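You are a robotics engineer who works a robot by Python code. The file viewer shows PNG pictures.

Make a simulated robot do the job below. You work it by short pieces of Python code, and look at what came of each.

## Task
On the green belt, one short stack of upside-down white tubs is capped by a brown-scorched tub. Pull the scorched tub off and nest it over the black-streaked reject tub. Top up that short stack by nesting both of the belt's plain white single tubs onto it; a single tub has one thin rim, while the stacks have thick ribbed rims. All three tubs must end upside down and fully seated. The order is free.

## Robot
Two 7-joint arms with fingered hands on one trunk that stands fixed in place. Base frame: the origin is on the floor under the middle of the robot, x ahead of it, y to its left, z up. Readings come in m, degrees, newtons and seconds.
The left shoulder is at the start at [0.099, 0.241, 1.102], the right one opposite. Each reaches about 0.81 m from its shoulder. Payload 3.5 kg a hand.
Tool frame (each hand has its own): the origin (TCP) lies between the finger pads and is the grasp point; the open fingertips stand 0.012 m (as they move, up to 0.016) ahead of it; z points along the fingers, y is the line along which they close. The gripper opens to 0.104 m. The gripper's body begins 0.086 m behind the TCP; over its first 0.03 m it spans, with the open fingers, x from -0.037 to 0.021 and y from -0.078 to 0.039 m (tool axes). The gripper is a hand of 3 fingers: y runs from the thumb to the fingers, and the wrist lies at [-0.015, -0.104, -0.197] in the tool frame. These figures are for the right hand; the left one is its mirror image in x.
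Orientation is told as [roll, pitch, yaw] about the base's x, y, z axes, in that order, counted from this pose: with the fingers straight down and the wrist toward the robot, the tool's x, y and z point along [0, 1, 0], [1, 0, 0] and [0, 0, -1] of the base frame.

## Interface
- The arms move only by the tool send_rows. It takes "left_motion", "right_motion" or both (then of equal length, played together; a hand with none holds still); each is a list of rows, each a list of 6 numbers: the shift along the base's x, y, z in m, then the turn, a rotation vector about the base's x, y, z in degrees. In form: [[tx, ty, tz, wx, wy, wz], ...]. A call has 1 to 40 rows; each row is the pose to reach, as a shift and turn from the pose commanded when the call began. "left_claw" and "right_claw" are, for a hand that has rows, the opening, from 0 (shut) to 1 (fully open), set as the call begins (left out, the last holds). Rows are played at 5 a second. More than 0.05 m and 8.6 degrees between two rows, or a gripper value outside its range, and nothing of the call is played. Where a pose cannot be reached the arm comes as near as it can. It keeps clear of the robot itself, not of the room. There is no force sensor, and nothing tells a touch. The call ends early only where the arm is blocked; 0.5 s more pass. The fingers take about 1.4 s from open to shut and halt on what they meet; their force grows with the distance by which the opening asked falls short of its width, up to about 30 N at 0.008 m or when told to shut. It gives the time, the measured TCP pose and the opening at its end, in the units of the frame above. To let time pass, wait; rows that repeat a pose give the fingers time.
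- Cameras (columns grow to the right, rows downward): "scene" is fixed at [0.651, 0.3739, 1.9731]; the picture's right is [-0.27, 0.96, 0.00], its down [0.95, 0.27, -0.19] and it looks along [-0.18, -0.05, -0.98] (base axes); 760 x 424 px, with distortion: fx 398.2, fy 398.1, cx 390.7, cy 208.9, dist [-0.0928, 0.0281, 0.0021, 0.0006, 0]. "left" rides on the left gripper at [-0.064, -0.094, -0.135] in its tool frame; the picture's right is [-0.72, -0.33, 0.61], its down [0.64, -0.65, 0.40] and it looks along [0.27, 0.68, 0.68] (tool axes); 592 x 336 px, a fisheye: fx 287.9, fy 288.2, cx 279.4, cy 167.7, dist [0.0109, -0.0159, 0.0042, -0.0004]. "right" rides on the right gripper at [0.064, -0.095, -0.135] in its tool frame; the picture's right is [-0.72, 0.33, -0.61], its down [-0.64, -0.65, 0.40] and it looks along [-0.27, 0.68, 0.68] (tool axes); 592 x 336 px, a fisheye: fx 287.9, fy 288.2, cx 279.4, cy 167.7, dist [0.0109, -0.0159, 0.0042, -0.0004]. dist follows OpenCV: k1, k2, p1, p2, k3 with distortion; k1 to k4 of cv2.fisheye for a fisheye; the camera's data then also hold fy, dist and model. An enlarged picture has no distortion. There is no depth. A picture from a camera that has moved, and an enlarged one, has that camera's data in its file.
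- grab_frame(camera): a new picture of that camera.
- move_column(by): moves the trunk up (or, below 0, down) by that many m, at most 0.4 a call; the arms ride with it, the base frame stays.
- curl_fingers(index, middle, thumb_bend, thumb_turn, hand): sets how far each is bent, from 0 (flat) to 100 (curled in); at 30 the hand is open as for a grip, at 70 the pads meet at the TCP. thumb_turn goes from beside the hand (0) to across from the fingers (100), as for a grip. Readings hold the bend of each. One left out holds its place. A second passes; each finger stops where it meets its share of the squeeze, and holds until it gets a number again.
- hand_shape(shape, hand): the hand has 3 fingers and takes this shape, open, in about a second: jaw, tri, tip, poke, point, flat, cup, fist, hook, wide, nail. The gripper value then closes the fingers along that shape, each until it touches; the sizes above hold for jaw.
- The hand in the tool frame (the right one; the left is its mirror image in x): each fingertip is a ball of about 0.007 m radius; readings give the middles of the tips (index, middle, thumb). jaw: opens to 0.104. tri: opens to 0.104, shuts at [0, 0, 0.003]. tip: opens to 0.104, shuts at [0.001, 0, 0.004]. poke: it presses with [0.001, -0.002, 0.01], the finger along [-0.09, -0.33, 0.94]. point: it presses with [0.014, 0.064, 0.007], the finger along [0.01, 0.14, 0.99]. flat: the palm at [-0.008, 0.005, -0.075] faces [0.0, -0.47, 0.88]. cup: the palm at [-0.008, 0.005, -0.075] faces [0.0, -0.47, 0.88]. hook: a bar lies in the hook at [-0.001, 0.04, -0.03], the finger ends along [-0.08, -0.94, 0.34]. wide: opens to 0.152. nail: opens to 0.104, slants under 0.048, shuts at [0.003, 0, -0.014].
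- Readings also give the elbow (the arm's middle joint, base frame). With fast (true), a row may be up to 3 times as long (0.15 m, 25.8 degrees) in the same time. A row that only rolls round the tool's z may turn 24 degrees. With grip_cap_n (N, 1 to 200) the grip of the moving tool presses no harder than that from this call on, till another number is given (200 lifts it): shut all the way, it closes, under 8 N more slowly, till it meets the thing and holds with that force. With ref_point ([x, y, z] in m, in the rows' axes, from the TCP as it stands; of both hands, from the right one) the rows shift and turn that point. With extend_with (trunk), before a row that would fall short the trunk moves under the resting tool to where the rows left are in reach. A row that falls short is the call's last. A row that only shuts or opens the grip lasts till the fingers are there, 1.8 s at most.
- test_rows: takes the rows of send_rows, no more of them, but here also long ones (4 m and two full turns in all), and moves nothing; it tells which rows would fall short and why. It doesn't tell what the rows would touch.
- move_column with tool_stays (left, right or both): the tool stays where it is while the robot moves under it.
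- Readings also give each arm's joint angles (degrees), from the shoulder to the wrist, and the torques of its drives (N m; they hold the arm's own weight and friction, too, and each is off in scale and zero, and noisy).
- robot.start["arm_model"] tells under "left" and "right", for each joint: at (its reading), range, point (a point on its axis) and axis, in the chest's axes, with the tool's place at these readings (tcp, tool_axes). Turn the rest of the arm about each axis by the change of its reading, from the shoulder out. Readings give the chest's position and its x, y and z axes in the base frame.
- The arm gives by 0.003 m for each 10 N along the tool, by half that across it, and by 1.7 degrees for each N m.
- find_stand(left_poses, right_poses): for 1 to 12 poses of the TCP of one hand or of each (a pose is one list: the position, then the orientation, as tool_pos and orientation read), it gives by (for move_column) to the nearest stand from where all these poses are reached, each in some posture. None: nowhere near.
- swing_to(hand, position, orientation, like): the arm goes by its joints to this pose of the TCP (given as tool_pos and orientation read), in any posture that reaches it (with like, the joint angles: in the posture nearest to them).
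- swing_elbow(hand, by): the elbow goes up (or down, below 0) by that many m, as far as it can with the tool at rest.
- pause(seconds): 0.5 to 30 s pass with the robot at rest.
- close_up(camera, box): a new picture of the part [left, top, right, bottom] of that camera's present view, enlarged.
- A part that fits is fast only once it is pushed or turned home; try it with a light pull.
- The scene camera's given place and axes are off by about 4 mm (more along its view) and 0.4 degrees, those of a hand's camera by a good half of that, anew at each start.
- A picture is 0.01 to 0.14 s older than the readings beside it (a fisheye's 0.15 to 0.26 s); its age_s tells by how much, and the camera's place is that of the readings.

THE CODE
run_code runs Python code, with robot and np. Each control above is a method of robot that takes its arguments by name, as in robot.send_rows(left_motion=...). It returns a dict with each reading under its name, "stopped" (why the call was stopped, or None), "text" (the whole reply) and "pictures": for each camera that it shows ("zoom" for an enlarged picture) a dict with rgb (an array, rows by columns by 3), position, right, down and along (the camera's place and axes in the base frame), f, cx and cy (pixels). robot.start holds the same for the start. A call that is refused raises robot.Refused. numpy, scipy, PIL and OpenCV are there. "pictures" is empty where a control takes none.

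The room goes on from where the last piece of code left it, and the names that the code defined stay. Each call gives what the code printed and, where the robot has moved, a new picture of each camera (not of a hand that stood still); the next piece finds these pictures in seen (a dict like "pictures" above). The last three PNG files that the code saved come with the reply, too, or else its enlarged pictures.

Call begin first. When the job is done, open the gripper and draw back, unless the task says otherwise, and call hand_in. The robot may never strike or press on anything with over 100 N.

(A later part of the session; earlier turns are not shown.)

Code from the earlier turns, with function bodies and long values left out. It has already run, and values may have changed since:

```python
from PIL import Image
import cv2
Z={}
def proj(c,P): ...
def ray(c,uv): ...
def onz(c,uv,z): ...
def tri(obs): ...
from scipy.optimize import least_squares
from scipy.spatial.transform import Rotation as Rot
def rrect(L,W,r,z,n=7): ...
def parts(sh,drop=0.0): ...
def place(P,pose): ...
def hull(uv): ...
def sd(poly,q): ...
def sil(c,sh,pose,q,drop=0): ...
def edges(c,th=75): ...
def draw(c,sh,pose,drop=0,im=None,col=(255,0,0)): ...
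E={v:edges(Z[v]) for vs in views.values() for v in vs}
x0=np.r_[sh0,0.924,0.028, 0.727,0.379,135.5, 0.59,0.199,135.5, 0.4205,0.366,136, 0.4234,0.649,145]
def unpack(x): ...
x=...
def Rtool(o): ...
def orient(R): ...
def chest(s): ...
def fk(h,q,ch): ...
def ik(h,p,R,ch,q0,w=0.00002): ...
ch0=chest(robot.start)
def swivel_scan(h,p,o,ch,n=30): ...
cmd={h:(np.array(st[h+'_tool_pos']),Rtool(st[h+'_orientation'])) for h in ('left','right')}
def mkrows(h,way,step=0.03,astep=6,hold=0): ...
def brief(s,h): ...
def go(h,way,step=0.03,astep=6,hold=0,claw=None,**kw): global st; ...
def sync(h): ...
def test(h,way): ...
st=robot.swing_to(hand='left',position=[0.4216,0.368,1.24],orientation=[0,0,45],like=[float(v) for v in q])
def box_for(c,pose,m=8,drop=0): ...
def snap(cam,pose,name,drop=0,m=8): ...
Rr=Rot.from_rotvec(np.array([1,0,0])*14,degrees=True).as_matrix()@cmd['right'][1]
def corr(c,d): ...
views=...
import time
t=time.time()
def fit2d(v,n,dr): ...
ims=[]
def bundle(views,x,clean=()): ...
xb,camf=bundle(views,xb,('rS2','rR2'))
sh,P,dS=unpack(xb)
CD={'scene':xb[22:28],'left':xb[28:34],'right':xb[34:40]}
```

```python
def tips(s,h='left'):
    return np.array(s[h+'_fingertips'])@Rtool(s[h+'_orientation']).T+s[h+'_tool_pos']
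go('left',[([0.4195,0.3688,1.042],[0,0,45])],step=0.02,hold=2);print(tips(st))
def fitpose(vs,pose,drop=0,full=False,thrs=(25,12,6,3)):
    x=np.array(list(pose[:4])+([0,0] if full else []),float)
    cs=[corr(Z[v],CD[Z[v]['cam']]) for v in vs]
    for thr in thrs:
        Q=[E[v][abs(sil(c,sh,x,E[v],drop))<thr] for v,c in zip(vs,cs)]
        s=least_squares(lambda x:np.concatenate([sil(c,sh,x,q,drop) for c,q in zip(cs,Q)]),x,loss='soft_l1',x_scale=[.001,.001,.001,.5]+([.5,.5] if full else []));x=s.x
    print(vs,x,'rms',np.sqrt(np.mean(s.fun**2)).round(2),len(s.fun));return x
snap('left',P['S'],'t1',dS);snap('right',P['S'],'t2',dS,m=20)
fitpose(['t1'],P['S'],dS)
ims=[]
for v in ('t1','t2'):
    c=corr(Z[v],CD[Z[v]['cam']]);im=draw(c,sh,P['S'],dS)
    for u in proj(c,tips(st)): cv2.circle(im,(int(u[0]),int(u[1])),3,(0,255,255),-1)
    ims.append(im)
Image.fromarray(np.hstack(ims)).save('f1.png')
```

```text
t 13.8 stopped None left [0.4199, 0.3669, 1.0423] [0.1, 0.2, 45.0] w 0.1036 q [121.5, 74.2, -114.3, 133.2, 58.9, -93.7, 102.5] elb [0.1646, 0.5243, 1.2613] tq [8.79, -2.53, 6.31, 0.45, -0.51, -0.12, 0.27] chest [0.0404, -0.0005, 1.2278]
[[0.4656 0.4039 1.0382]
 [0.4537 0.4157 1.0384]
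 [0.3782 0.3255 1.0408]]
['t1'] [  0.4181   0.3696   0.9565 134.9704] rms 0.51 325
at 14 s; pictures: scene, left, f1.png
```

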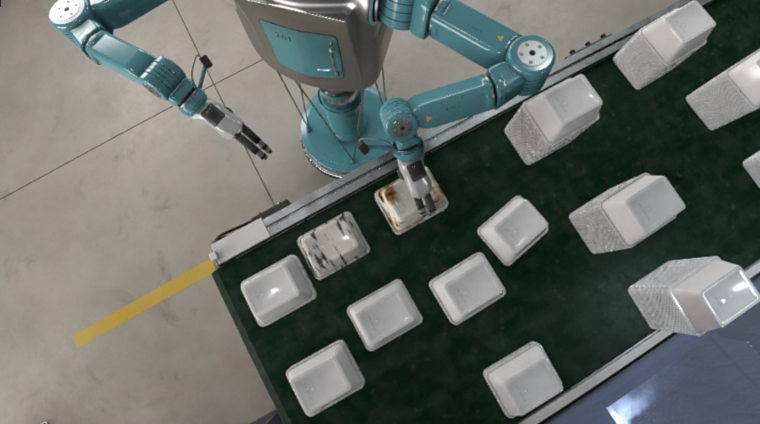

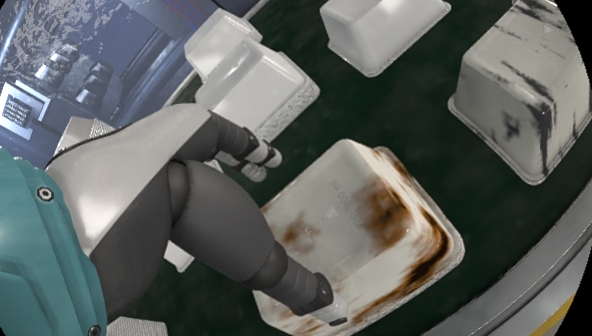

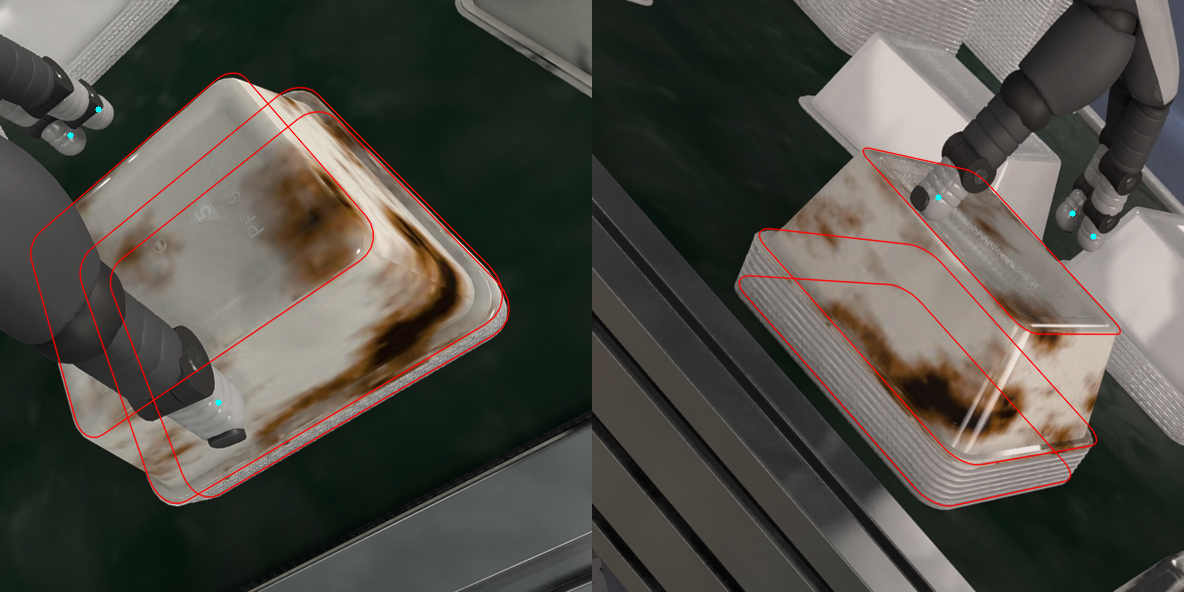

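```python
go('left',[([0.4185,0.3700,1.007],None)],step=0.008,hold=2);print(tips(st))
snap('right',P['S'],'t1',dS,m=16)
go('left',[(cmd['left'][0],None)],hold=4,claw=0.0,grip_cap_n=10);print(tips(st),st['left_bend'])
snap('right',P['S'],'t2',dS,m=16);snap('left',P['S'],'t3',dS)
Image.fromarray(np.hstack([Z[v]['rgb'] for v in ('t1','t2','t3')])).save('f1.png')
```

```text
t 15.4 stopped None left [0.4177, 0.3692, 1.0069] [0.1, 0.2, 45.0] w 0.1035 q [116.1, 74.4, -116.6, 133.2, 53.0, -90.2, 105.4] elb [0.1659, 0.5212, 1.2497] tq [9.03, -1.91, 6.18, 0.85, -0.54, -0.18, 0.27] chest [0.0404, -0.0005, 1.2278]
[[0.4634 0.4062 1.0028]
 [0.4515 0.418  1.003 ]
 [0.376  0.3278 1.0054]]
t 16.7 stopped None left [0.4185, 0.3701, 1.0084] [0.0, 0.2, 44.9] w 0.092 q [116.3, 74.4, -116.5, 133.2, 53.2, -90.3, 105.3] elb [0.1623, 0.5246, 1.2512] tq [8.4, -2.24, 5.48, 0.36, -0.37, -0.05, 0.22] chest [0.0404, -0.0006, 1.2278]
[[0.4598 0.4023 1.0048]
 [0.4475 0.4154 1.005 ]
 [0.3805 0.3329 1.0051]] [35.0, 35.0, 35.0, 98.0]
at 17 s; pictures: scene, left, f1.png
```

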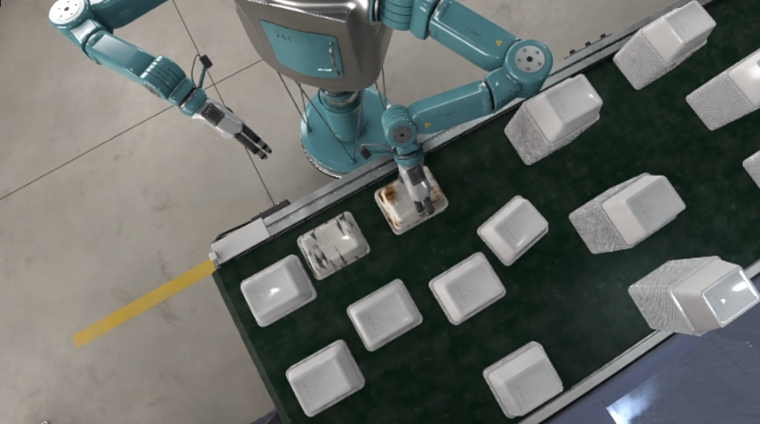

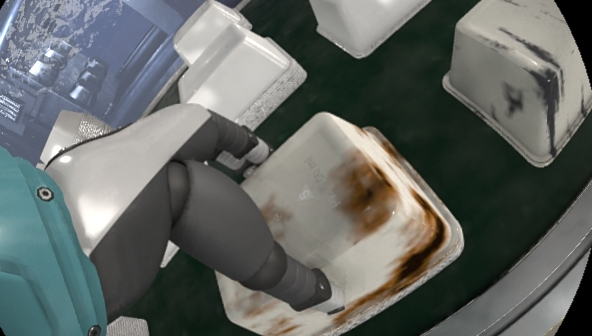

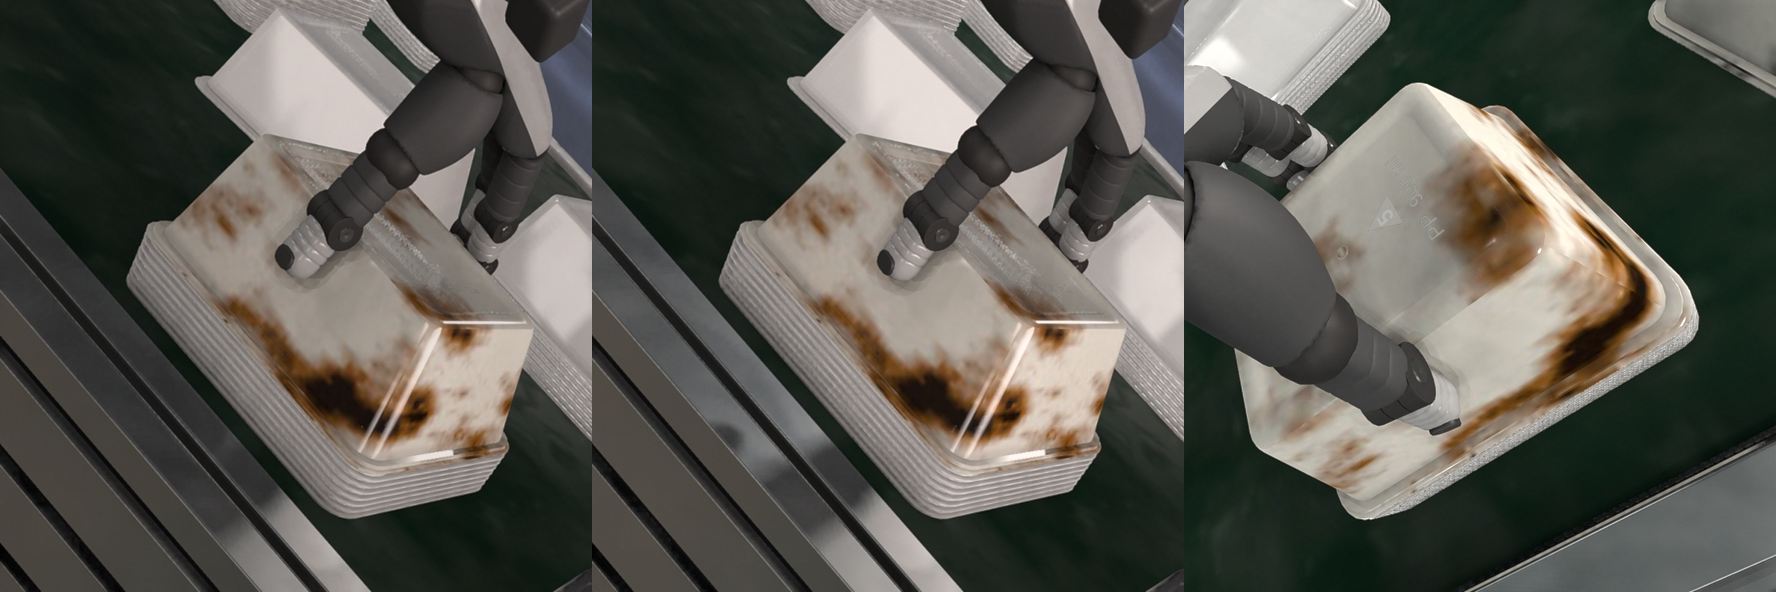

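```python
gS=cmd['left'][0].copy()
go('left',[(gS+[0,0,0.012],None)],step=0.003,hold=2)
snap('right',P['S'],'t2',dS,m=16);snap('left',P['S'],'t3',dS)
Image.fromarray(np.hstack([Z[v]['rgb'] for v in ('t2','t3')])).save('f1.png')
```

```text
t 18.0 stopped None left [0.4188, 0.3692, 1.02] [0.1, 0.1, 44.9] w 0.0908 q [117.4, 74.7, -115.2, 133.6, 54.8, -91.6, 104.3] elb [0.1616, 0.5253, 1.2508] tq [9.03, -2.51, 6.12, 0.37, -0.52, -0.05, 0.26] chest [0.0405, -0.0005, 1.2277]
at 18 s; pictures: scene, left, f1.png
```

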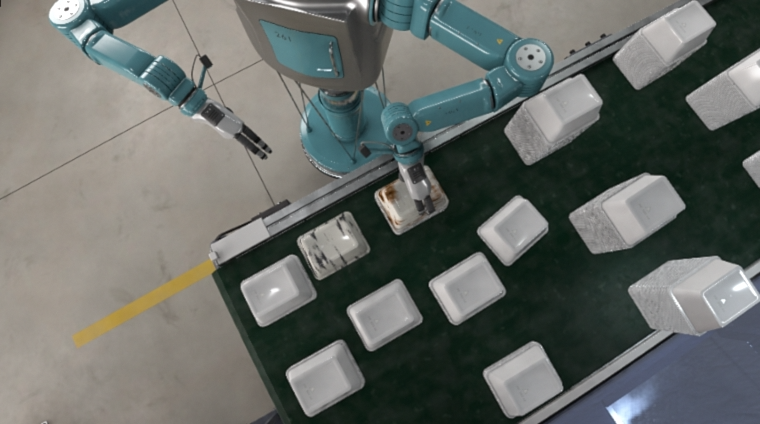

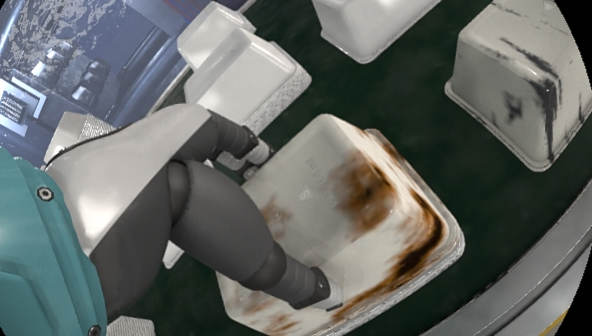

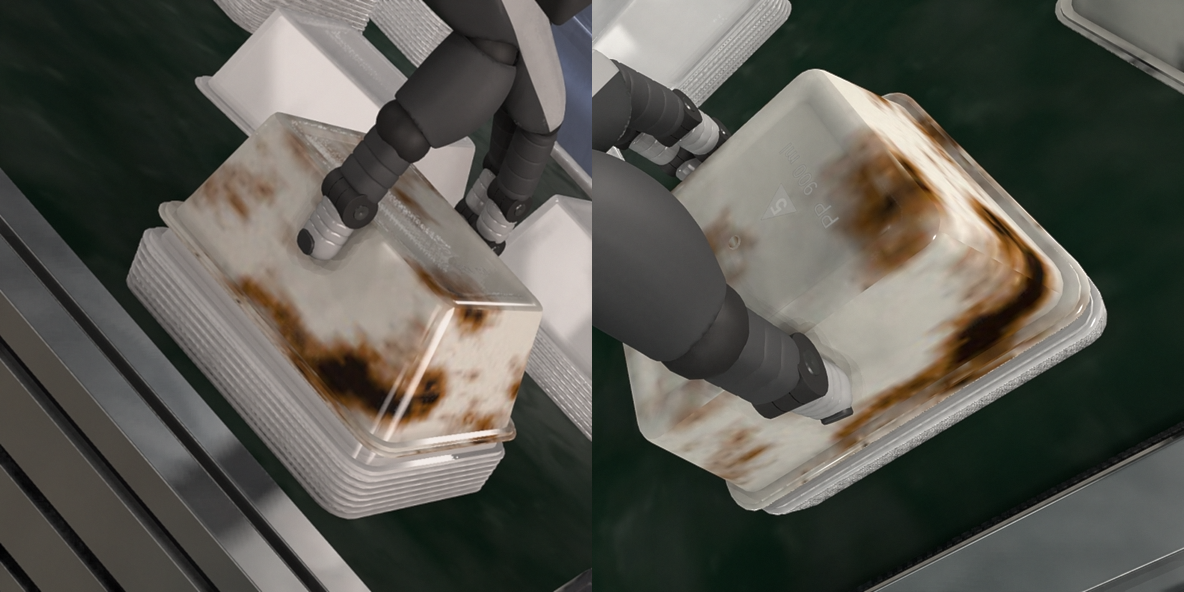

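```python
go('left',[(gS+[0,0,0.09],None)],step=0.01,hold=2)
def toolpose(s,h='left'): return np.array(s[h+'_tool_pos']),Rtool(s[h+'_orientation'])
ph=[0.419,0.369,0.9575+0.088,135]
snap('right',ph,'t2',0,m=20);snap('left',ph,'t3',0)
xh=fitpose(['t3','t2'],ph,0,full=True,thrs=(12,6,3))
xh=fitpose(['t3'],ph,0,full=True,thrs=(12,6,3))
Image.fromarray(np.hstack([draw(corr(Z[v],CD[Z[v]['cam']]),sh,xh) for v in ('t2','t3')])).save('f1.png')
```

```text
t 20.5 stopped None left [0.418, 0.37, 1.0967] [0.1, 0.1, 44.9] w 0.0879 q [124.7, 74.3, -107.0, 131.5, 66.1, -99.2, 97.3] elb [0.1595, 0.5229, 1.2732] tq [9.35, -3.07, 6.21, -0.2, -0.55, 0.0, 0.26] chest [0.0388, 0.0006, 1.2311]
['t3', 't2'] [  0.4202   0.3719   1.0459 135.1414  -0.092   -1.0302] rms 1.03 181
['t3'] [  0.4203   0.372    1.0463 135.2531   0.7784  -0.8482] rms 0.81 167
at 20 s; pictures: scene, left, f1.png
```

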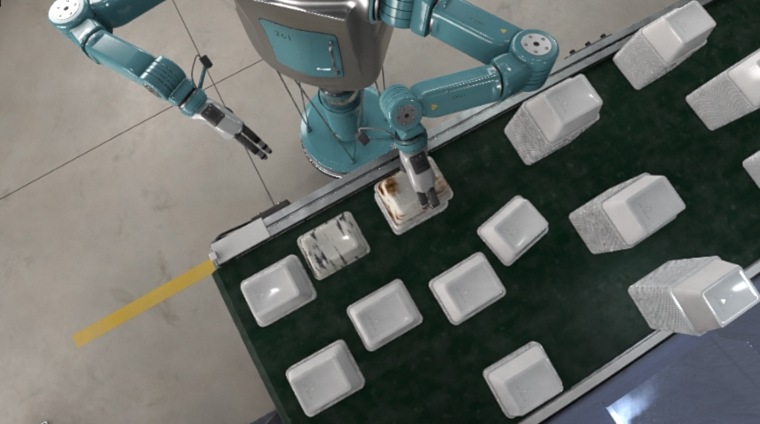

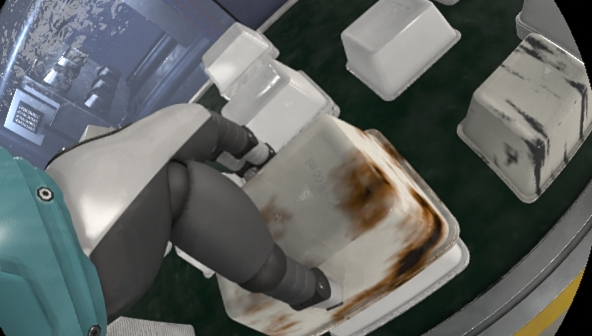

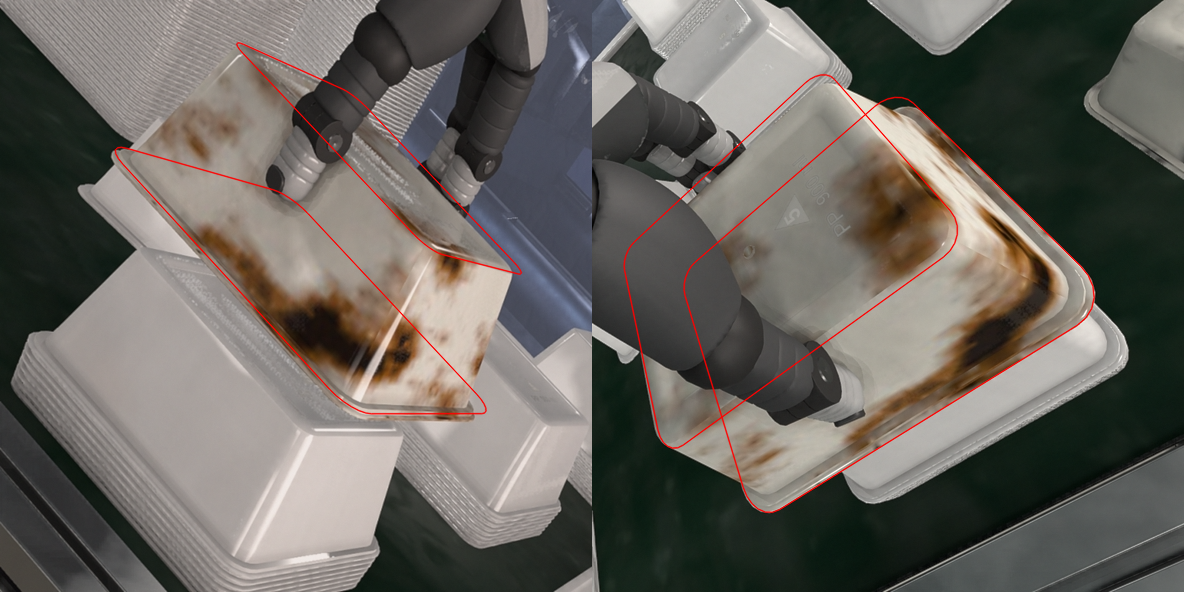

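```python
a=robot.close_up(camera='left',box=[200,95,480,336])['pictures']['zoom']
st=robot.pause(seconds=1.0);brief(st,'left');print(st['left_bend'],st['left_fingertips'])
b=robot.close_up(camera='left',box=[200,95,480,336])['pictures']['zoom']
Image.fromarray(np.hstack([a['rgb'],b['rgb'],np.clip(abs(a['rgb'].astype(int)-b['rgb'])*3,0,255).astype(np.uint8)])).save('f1.png')
```

```text
t 21.5 stopped None left [0.4182, 0.37, 1.0965] [0.1, 0.1, 44.9] w 0.0873 q [124.7, 74.3, -107.0, 131.6, 66.1, -99.2, 97.3] elb [0.1595, 0.5229, 1.2732] tq [9.07, -3.42, 6.24, -0.25, -0.5, 0.0, 0.25] chest [0.039, 0.0006, 1.2311]
[37.0, 37.0, 37.0, 98.0] [[-0.0063, 0.0494, 0.0041], [0.0113, 0.0498, 0.0042], [-0.0006, -0.0502, 0.003]]
at 21 s; pictures: scene, f1.png
```

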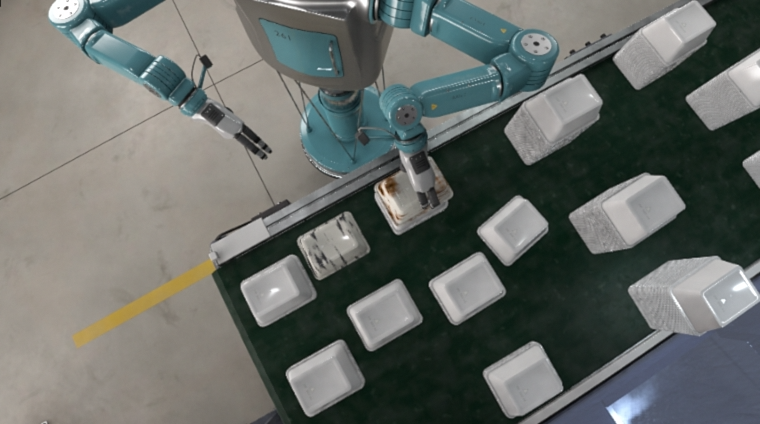

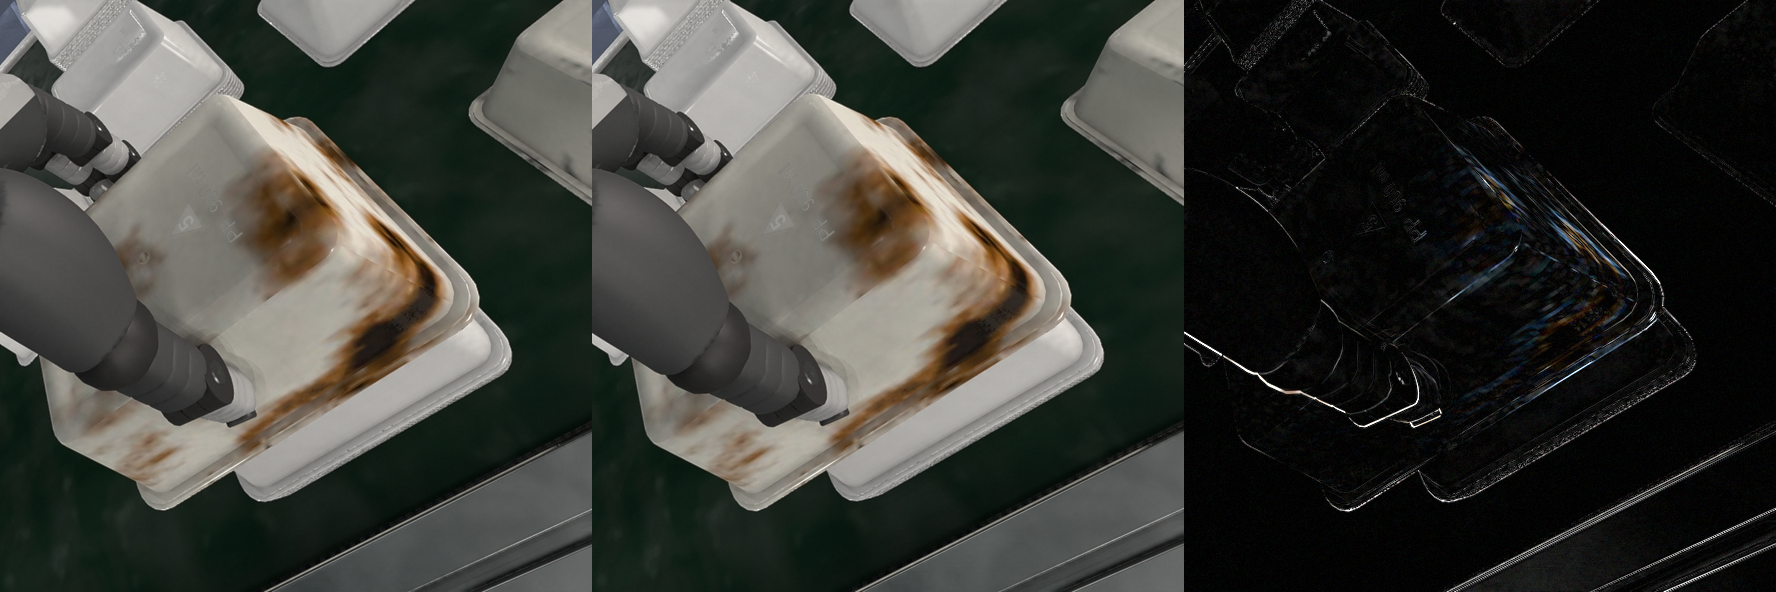

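```python
go('left',[(cmd['left'][0],None)],hold=4,claw=0.0,grip_cap_n=5)
a=b;b=robot.close_up(camera='left',box=[200,95,480,336])['pictures']['zoom']
snap('right',ph,'t2',0,m=20);snap('left',ph,'t3',0)
xh=fitpose(['t3','t2'],ph,0,full=True,thrs=(12,6,3))
Image.fromarray(np.hstack([a['rgb'],b['rgb'],np.clip(abs(a['rgb'].astype(int)-b['rgb'])*3,0,255).astype(np.uint8)])).save('f1.png')
Image.fromarray(np.hstack([draw(corr(Z[v],CD[Z[v]['cam']]),sh,xh) for v in ('t2','t3')])).save('f2.png')
```

```text
t 22.5 stopped None left [0.4182, 0.37, 1.0965] [0.1, 0.1, 44.9] w 0.0901 q [124.7, 74.3, -107.0, 131.6, 66.1, -99.2, 97.3] elb [0.1595, 0.5229, 1.2732] tq [9.1, -3.46, 6.27, -0.3, -0.52, -0.02, 0.27] chest [0.039, 0.0006, 1.2311]
['t3', 't2'] [  0.4192   0.3712   1.0448 134.7123  -0.9447  -0.5154] rms 0.95 187
at 23 s; pictures: scene, f1.png, f2.png
```

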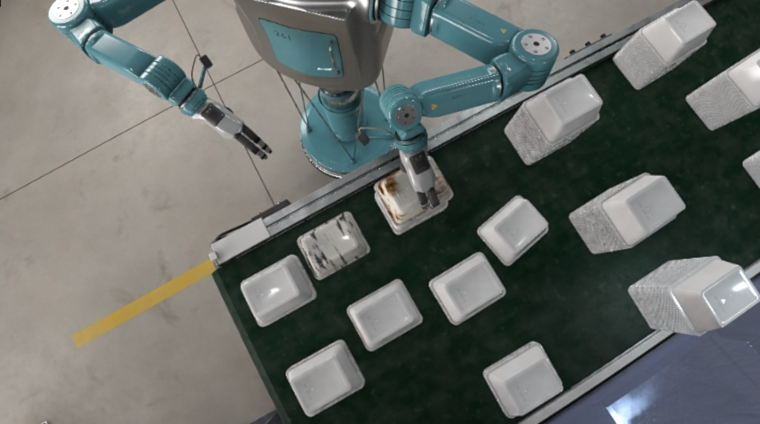

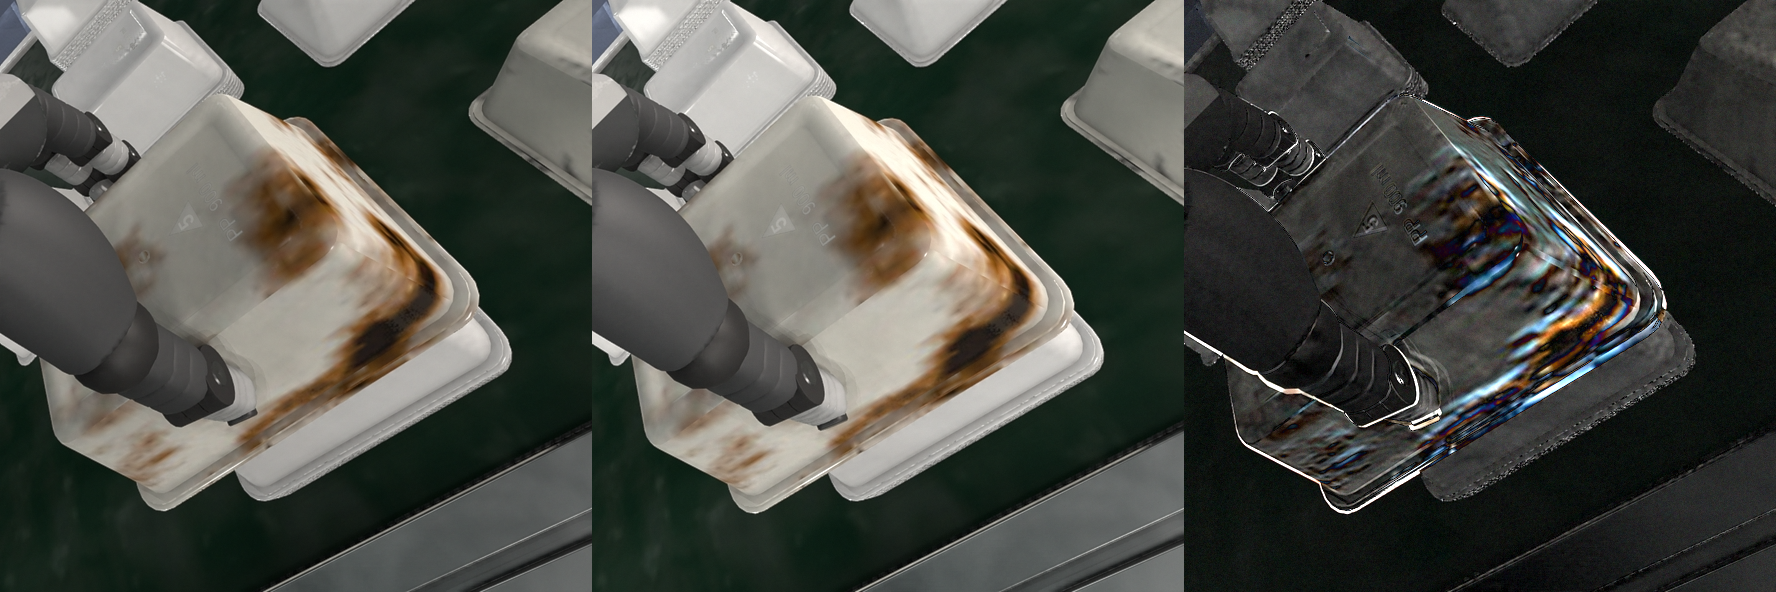

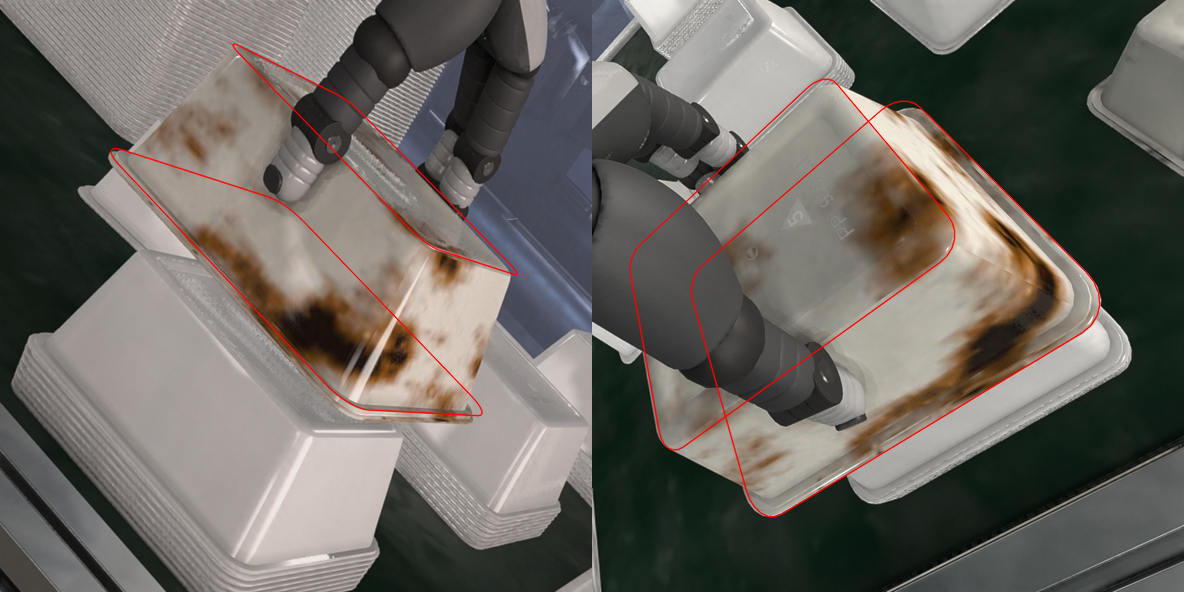

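```python
test('right',[([0.43,-0.09,1.07],[3,-10,42])])
go('right',[([0.43,-0.09,1.07],[3,-10,42])])
go('left',[([0.586,0.205,1.092],[0,0,45])],step=0.02,hold=2)
ph=[0.586,0.205,1.04,135]
snap('right',[0.586,0.205,1.04,135],'t2',0.11,m=10);snap('left',ph,'t3',0.11)
Image.fromarray(np.hstack([draw(corr(Z[v],CD[Z[v]['cam']]),sh,P['R'],im=draw(corr(Z[v],CD[Z[v]['cam']]),sh,ph),col=(0,255,255)) for v in ('t2','t3')])).save('f2.png')
```

```text
every row is in reach
right fingertips at the last pose, as now bent (base frame): [[0.468, -0.047, 1.08], [0.481, -0.058, 1.078], [0.387, -0.128, 1.06]]
t 23.7 stopped None right [0.4316, -0.0911, 1.0726] [3.1, -10.1, 41.9] w 0.1036 q [95.0, 53.9, -84.8, 131.9, -116.7, 55.1, -134.5] elb [0.2603, -0.4659, 1.2295] tq [7.48, -0.76, 4.63, -0.47, -0.12, -0.35, 0.07] chest [0.039, 0.0006, 1.2311]
t 27.0 stopped None left [0.5853, 0.2046, 1.0921] [0.0, -0.2, 45.0] w 0.087 q [114.1, 28.4, -105.7, 88.2, 69.8, -92.1, 103.1] elb [0.3251, 0.3569, 1.3075] tq [16.42, 0.21, 6.45, -0.55, -0.53, -0.07, 0.26] chest [0.0375, -0.0005, 1.2342]
at 27 s; pictures: scene, right, left, f2.png
```

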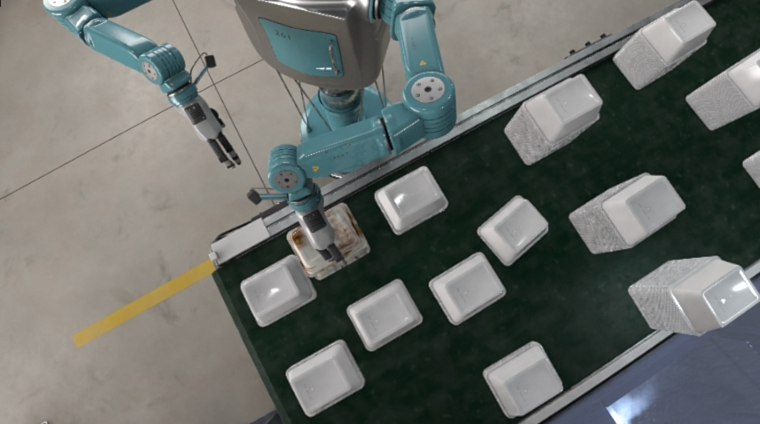

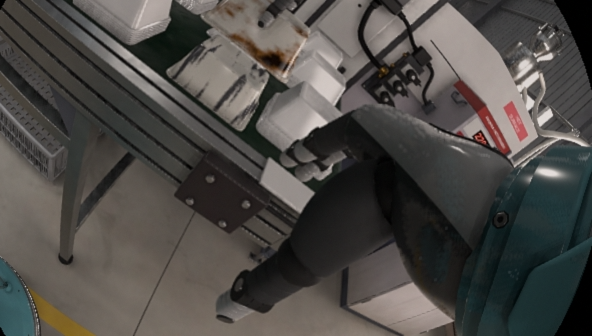

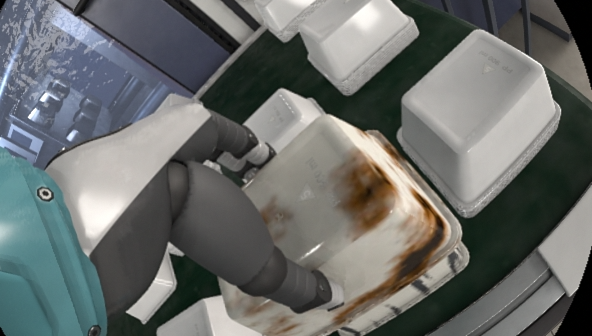

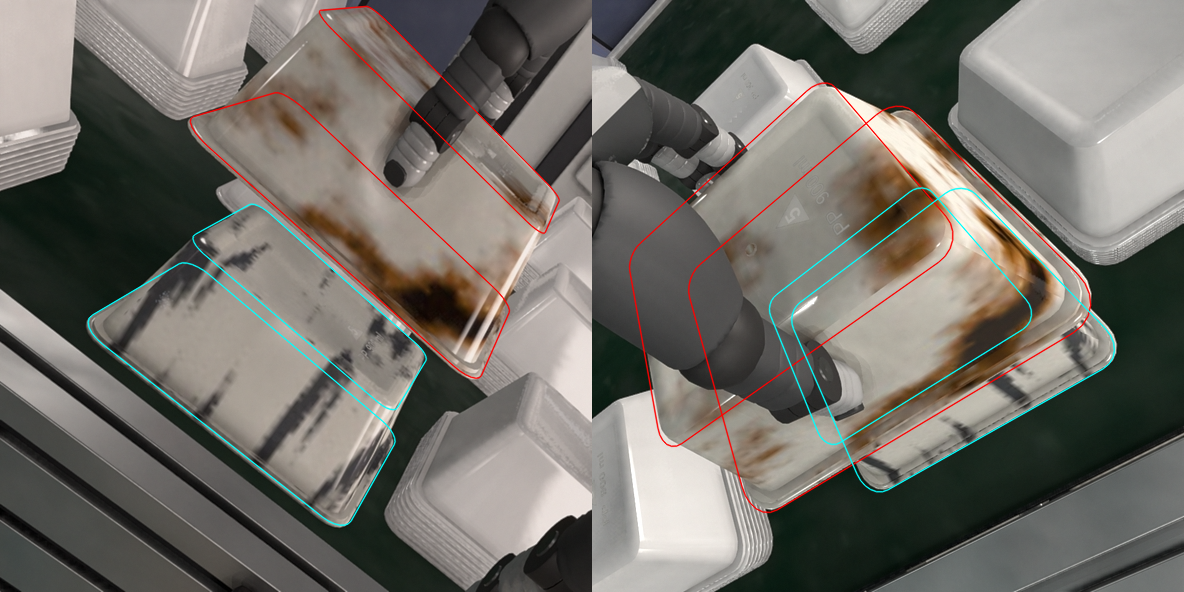

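```python
go('left',[([0.586,0.205,1.03],None)],step=0.012)
go('left',[([0.586,0.205,0.995],None)],step=0.006,hold=2)
ph=[0.586,0.205,0.943,135]
snap('right',ph,'t2',0.012,m=10);snap('left',ph,'t3',0.012)
Image.fromarray(np.hstack([Z[v]['rgb'] for v in ('t2','t3')])).save('f2.png')
```

```text
t 28.5 stopped None left [0.5864, 0.2049, 1.0286] [0.1, -0.2, 45.0] w 0.0873 q [107.4, 28.2, -107.5, 89.0, 64.4, -88.4, 107.5] elb [0.333, 0.3589, 1.2775] tq [16.17, -0.2, 6.36, -0.46, -0.56, -0.04, 0.28] chest [0.0372, -0.0005, 1.2342]
t 30.2 stopped None left [0.5871, 0.2051, 0.9937] [0.0, -0.3, 45.0] w 0.0862 q [103.5, 27.9, -108.5, 88.5, 61.1, -86.2, 109.6] elb [0.3376, 0.3589, 1.2612] tq [16.02, -0.33, 6.37, -0.03, -0.43, -0.08, 0.28] chest [0.0371, -0.0005, 1.2342]
at 30 s; pictures: scene, left, f2.png
```

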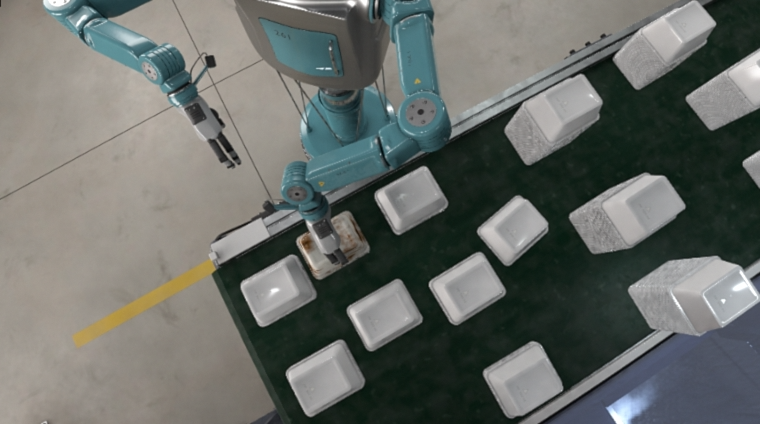

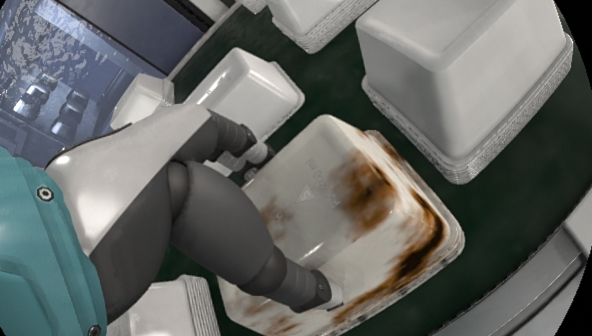

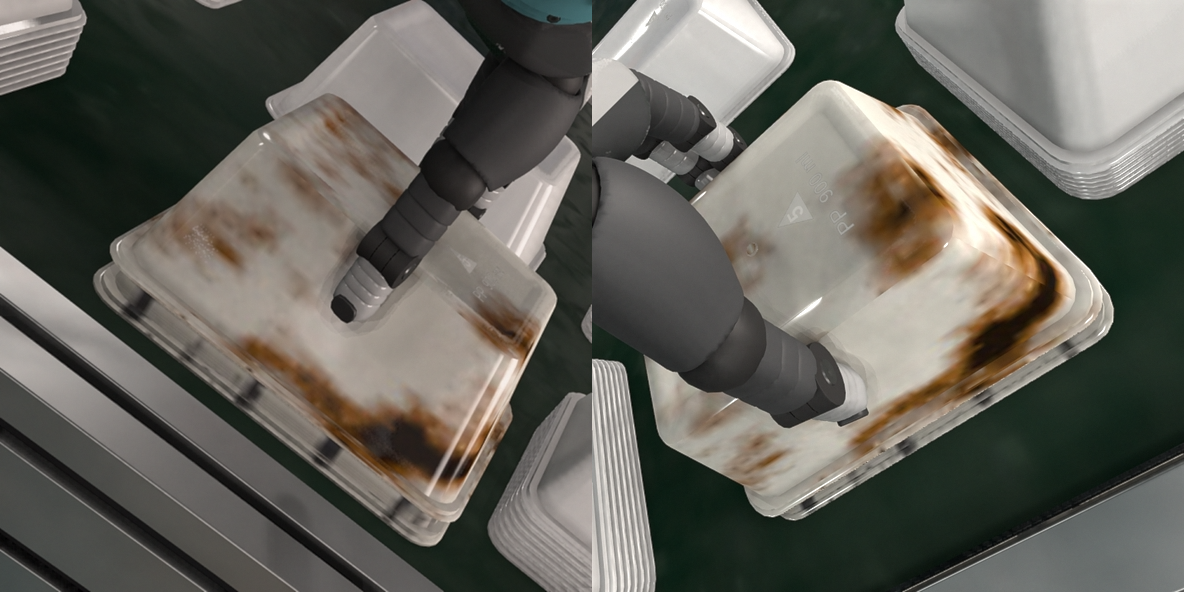

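```python
go('left',[([0.586,0.205,0.990],None)],step=0.003,hold=1)
go('left',[(cmd['left'][0],None)],hold=4,claw=1.0)
go('left',[([0.586,0.205,1.07],None)],step=0.015,hold=1)
ph=[0.586,0.205,0.9354,135]
snap('right',ph,'t2',0.0045,m=6);snap('left',ph,'t3',0.0045)
Image.fromarray(np.hstack([Z[v]['rgb'] for v in ('t2','t3')])).save('f2.png')
xx=fitpose(['t2','t3'],ph,0.0045,thrs=(8,4,3))
```

```text
t 30.9 stopped None left [0.5871, 0.205, 0.9886] [0.0, -0.3, 45.0] w 0.0862 q [103.0, 27.8, -108.7, 88.3, 60.7, -85.8, 109.9] elb [0.3382, 0.3563, 1.2572] tq [15.6, -0.41, 6.17, -0.12, -0.44, -0.05, 0.28] chest [0.0371, -0.0005, 1.2342]
t 32.9 stopped None left [0.587, 0.205, 0.9885] [0.0, -0.2, 45.0] w 0.104 q [102.9, 27.8, -108.6, 88.3, 60.7, -85.8, 109.9] elb [0.3382, 0.3563, 1.2572] tq [16.14, -0.02, 6.4, -0.23, -0.48, -0.13, 0.25] chest [0.0371, -0.0005, 1.2342]
t 34.6 stopped None left [0.5858, 0.205, 1.0711] [0.0, -0.2, 45.0] w 0.104 q [112.3, 28.8, -105.4, 89.1, 68.0, -91.7, 104.2] elb [0.3294, 0.3632, 1.2943] tq [16.19, -0.7, 6.57, -0.8, -0.44, -0.11, 0.22] chest [0.0398, -0.0005, 1.2285]
['t2', 't3'] [  0.5864   0.205    0.9334 135.1631] rms 1.32 535
at 35 s; pictures: scene, left, f2.png
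```

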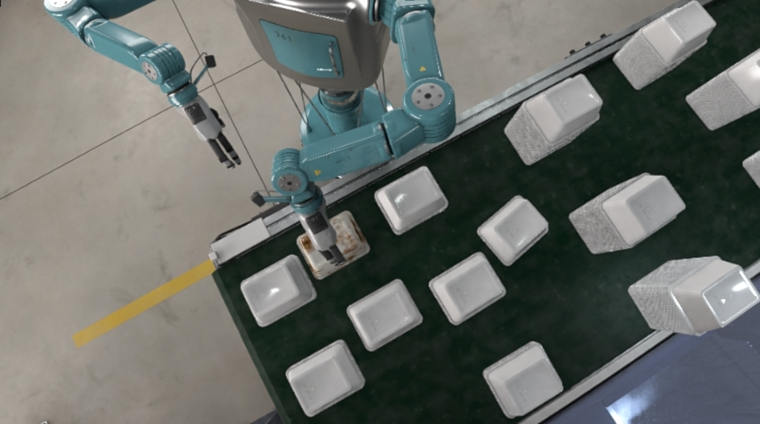

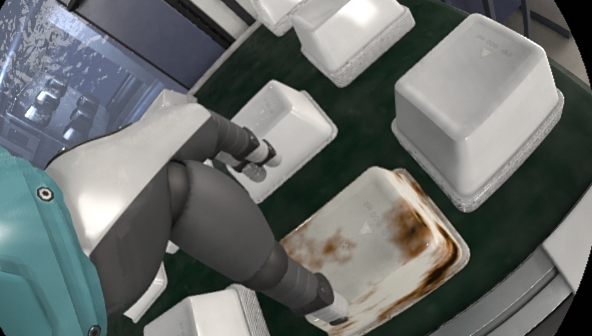

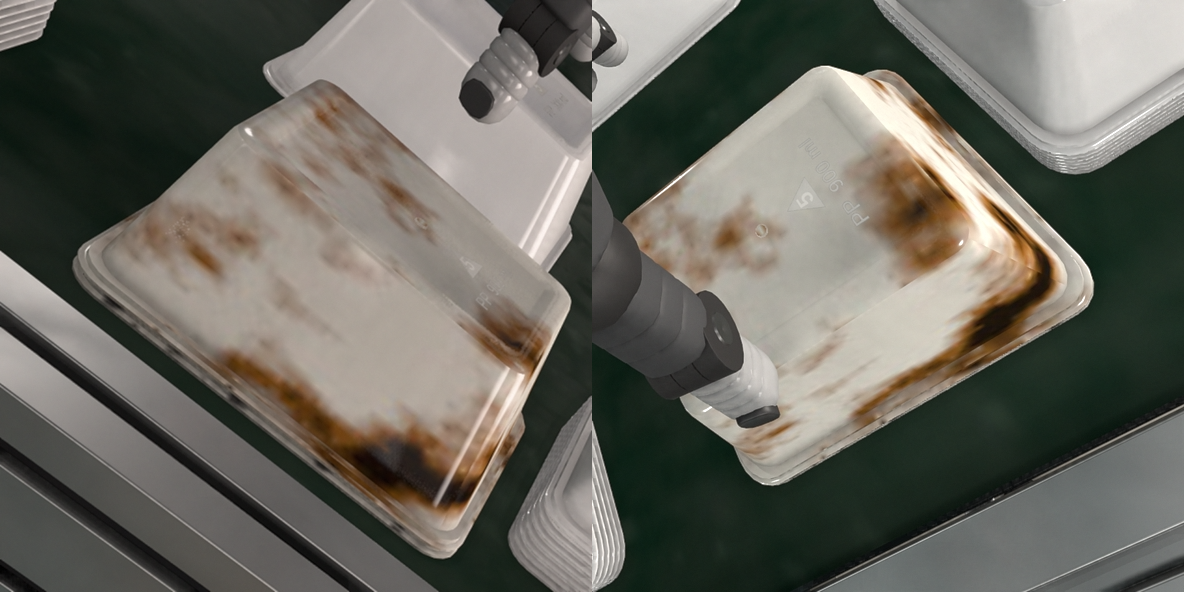

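```python
def zoomat(cam,Pt,half=14):
    c=corr(robot.grab_frame(camera=cam)['pictures'][cam],CD[cam]);u=proj(c,Pt)[0]
    h,w=c['rgb'].shape[:2]
    z=robot.close_up(camera=cam,box=[int(max(0,u[0]-half)),int(max(0,u[1]-half)),int(min(w,u[0]+half)),int(min(h,u[1]+half))])['pictures']['zoom'];z['cam']=cam;return z
def corner(pose,sx,sy,z): return place(np.array([[sx*0.0755,sy*0.0585,0]]),[pose[0],pose[1],z,pose[3]])[0]
def upright(z,Pt,size=0.04,n=500):
    c=corr(z,CD[z['cam']]);d=Pt-c['position'];d/=np.linalg.norm(d);r=np.cross(d,[0,0,1]);r/=np.linalg.norm(r)
    g=np.linspace(-size/2,size/2,n);U,V=np.meshgrid(g,-g)
    uv=proj(c,Pt+U.reshape(-1,1)*r+V.reshape(-1,1)*np.array([0,0,1.])).astype(np.float32).reshape(n,n,2)
    im=cv2.remap(z['rgb'],uv[...,0],uv[...,1],cv2.INTER_CUBIC)
    for k in range(int(np.ceil((Pt[2]-size/2)*1000)),int((Pt[2]+size/2)*1000)+1):
        y=int(round((Pt[2]+size/2-k/1000)/size*(n-1)));cv2.line(im,(0,y),(18 if k%5==0 else 8,y),(255,255,0),1)
        if k%5==0:cv2.putText(im,str(k),(20,y+4),0,0.4,(255,255,0),1)
    return im
def rimview(cam,pts,size=0.05,half=22):
    return np.hstack([upright(zoomat(cam,p,half),p,size) for p in pts])
Image.fromarray(rimview('right',[corner(P['R'],1,1,0.94),corner(P['R'],-1,1,0.94),corner(P['S'],-1,1,0.945)])).save('f1.png')
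```

```text
at 35 s; pictures: f1.png
```

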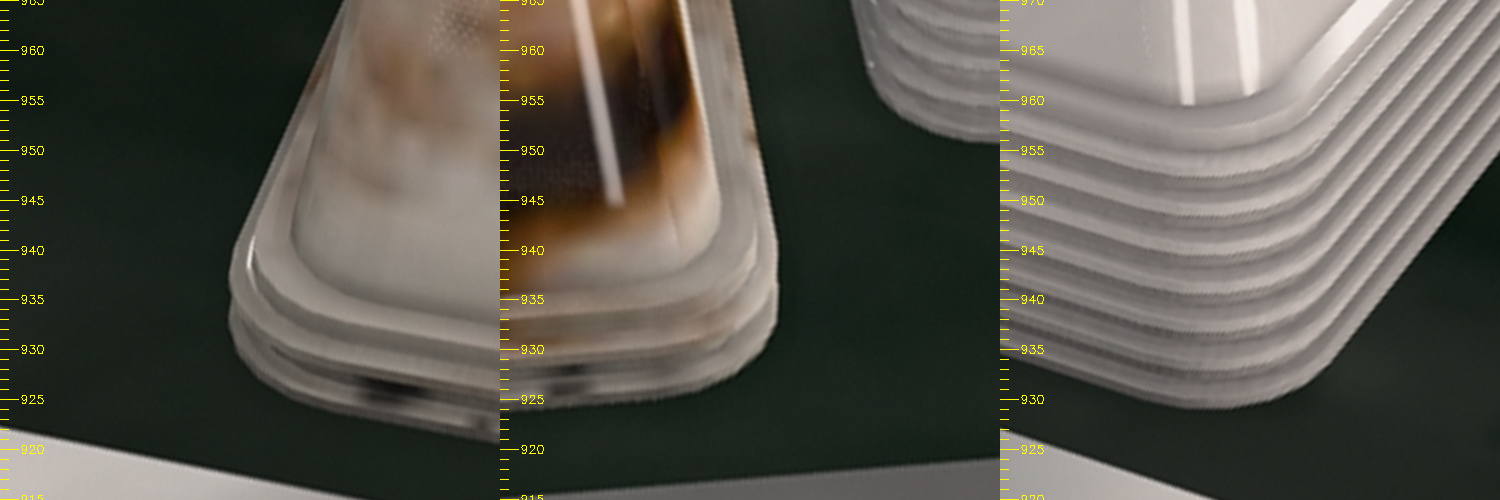

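```python
pA=P['A'];print(np.array(pA))
wayA=[([0.586,0.205,1.09],None),([0.70,0.36,1.08],None),([0.72,0.381,1.03],None),([0.72,0.381,0.98],None),([0.72,0.381,1.06],None),([0.66,0.378,1.095],None),([0.419,0.369,1.10],None),([0.419,0.369,1.005],None)]
test('left',wayA)
q=np.array(st['left_joint angles'])
for ch in (chest(st),ch0):
    for p,_ in wayA:
        qq,e=ik('left',np.array(p),Rtool([0,0,45]),ch,q);print(p,np.round(qq),round(e,4),fk('left',qq,ch)[2][3])
```

```text
[  0.7199   0.3808   0.9309 134.9862]
every row is in reach
left fingertips at the last pose, as now bent (base frame): [[0.464, 0.406, 1.002], [0.453, 0.418, 1.001], [0.377, 0.327, 1.003]]
[0.586, 0.205, 1.09] [ 114.   29. -104.   88.   70.  -93.  103.] 0.0 [0.3268 0.36   1.304 ]
[0.7, 0.36, 1.08] [ 107.   26. -104.   43.   70.  -73.   66.] 0.0 [0.34   0.3465 1.2697]
[0.72, 0.381, 1.03] [  99.   18. -102.   21.   72.  -64.   55.] 0.0001 [0.3557 0.3045 1.2318]
[0.72, 0.381, 0.98] [  93.   15. -102.   15.   72.  -59.   55.] 0.0004 [0.3575 0.2903 1.2029]
[0.72, 0.381, 1.06] [ 101.   17. -102.   19.   72.  -67.   53.] 0.0002 [0.3561 0.2997 1.246 ]
[0.66, 0.378, 1.095] [ 112.   37. -106.   63.   68.  -77.   73.] 0.0 [0.3092 0.4012 1.2859]
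[0.419, 0.369, 1.1] [ 122.   74. -102.  132.   66. -101.   97.] 0.0 [0.1601 0.5228 1.2677]
[0.419, 0.369, 1.005] [ 111.   75. -112.  133.   52.  -91.  105.] 0.0 [0.1638 0.524  1.243 ]
[0.586, 0.205, 1.09] [ 132.   30.  -96.   89.   78. -106.   97.] 0.0 [0.3424 0.3657 1.2329]
[0.7, 0.36, 1.08] [ 126.   30. -101.   51.   71.  -87.   63.] 0.0 [0.3542 0.3675 1.2056]
[0.72, 0.381, 1.03] [ 120.   30. -102.   46.   71.  -80.   61.] 0.0 [0.3638 0.3662 1.1799]
[0.72, 0.381, 0.98] [ 116.   32. -103.   52.   69.  -76.   67.] 0.0 [0.3628 0.3788 1.159 ]
[0.72, 0.381, 1.06] [ 123.   27. -101.   41.   72.  -82.   57.] 0.0 [0.3654 0.3537 1.1924]
[0.66, 0.378, 1.095] [ 130.   39. -100.   66.   71.  -91.   67.] 0.0 [0.3248 0.4106 1.2122]
[0.419, 0.369, 1.1] [ 154.   71. -103.  127.   86. -113.   90.] 0.0 [0.1822 0.5173 1.195 ]
[0.419, 0.369, 1.005] [ 129.   78.  -94.  138.   73. -108.   96.] 0.0 [0.1796 0.5307 1.1404]
at 35 s; pictures: scene
```

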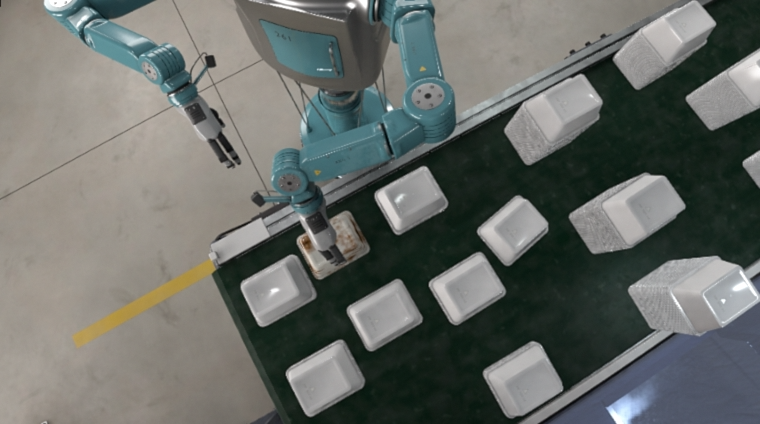

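```python
st=robot.move_column(by=-0.05,tool_stays='both');brief(st,'left');brief(st,'right')
test('left',wayA[:6])
go('left',[([0.62,0.26,1.075],[0,0,45]),([0.70,0.36,1.06],None),([0.72,0.381,1.02],None)],step=0.02,hold=2)
snap('left',P['A'],'t1')
xA=fitpose(['t1'],P['A'],0,thrs=(15,8,4,3))
c=corr(Z['t1'],CD['left']);Image.fromarray(draw(c,sh,xA)).save('f1.png')
```

```text
t 36.1 stopped None left [0.5863, 0.2048, 1.0713] [0.0, -0.2, 45.0] w 0.104 q [118.8, 29.8, -102.7, 90.7, 71.4, -96.1, 102.4] elb [0.3337, 0.3663, 1.2701] tq [15.18, -0.82, 6.23, -1.01, -0.54, -0.01, 0.28] chest [0.0526, -0.0002, 1.1822]
t 36.1 stopped None right [0.4304, -0.0907, 1.0718] [3.0, -10.1, 42.1] w 0.1036 q [103.7, 54.0, -80.8, 133.3, -107.6, 59.7, -134.7] elb [0.2712, -0.4666, 1.2064] tq [6.68, -1.4, 4.88, -1.19, -0.3, -0.45, 0.15] chest [0.0526, -0.0002, 1.1822]
every row is in reach
left fingertips at the last pose, as now bent (base frame): [[0.705, 0.415, 1.092], [0.694, 0.428, 1.091], [0.618, 0.337, 1.093]]
t 39.5 stopped None left [0.7201, 0.3805, 1.0209] [0.0, -0.2, 45.0] w 0.104 q [105.0, 25.4, -99.7, 36.9, 67.1, -70.8, 61.4] elb [0.3546, 0.343, 1.2087] tq [18.82, 0.16, 4.01, 0.15, -0.43, 0.29, 0.29] chest [0.0523, -0.0002, 1.1822]
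['t1'] [  0.725    0.3869   0.9706 133.6026] rms 0.83 87
at 40 s; pictures: scene, left, f1.png
```

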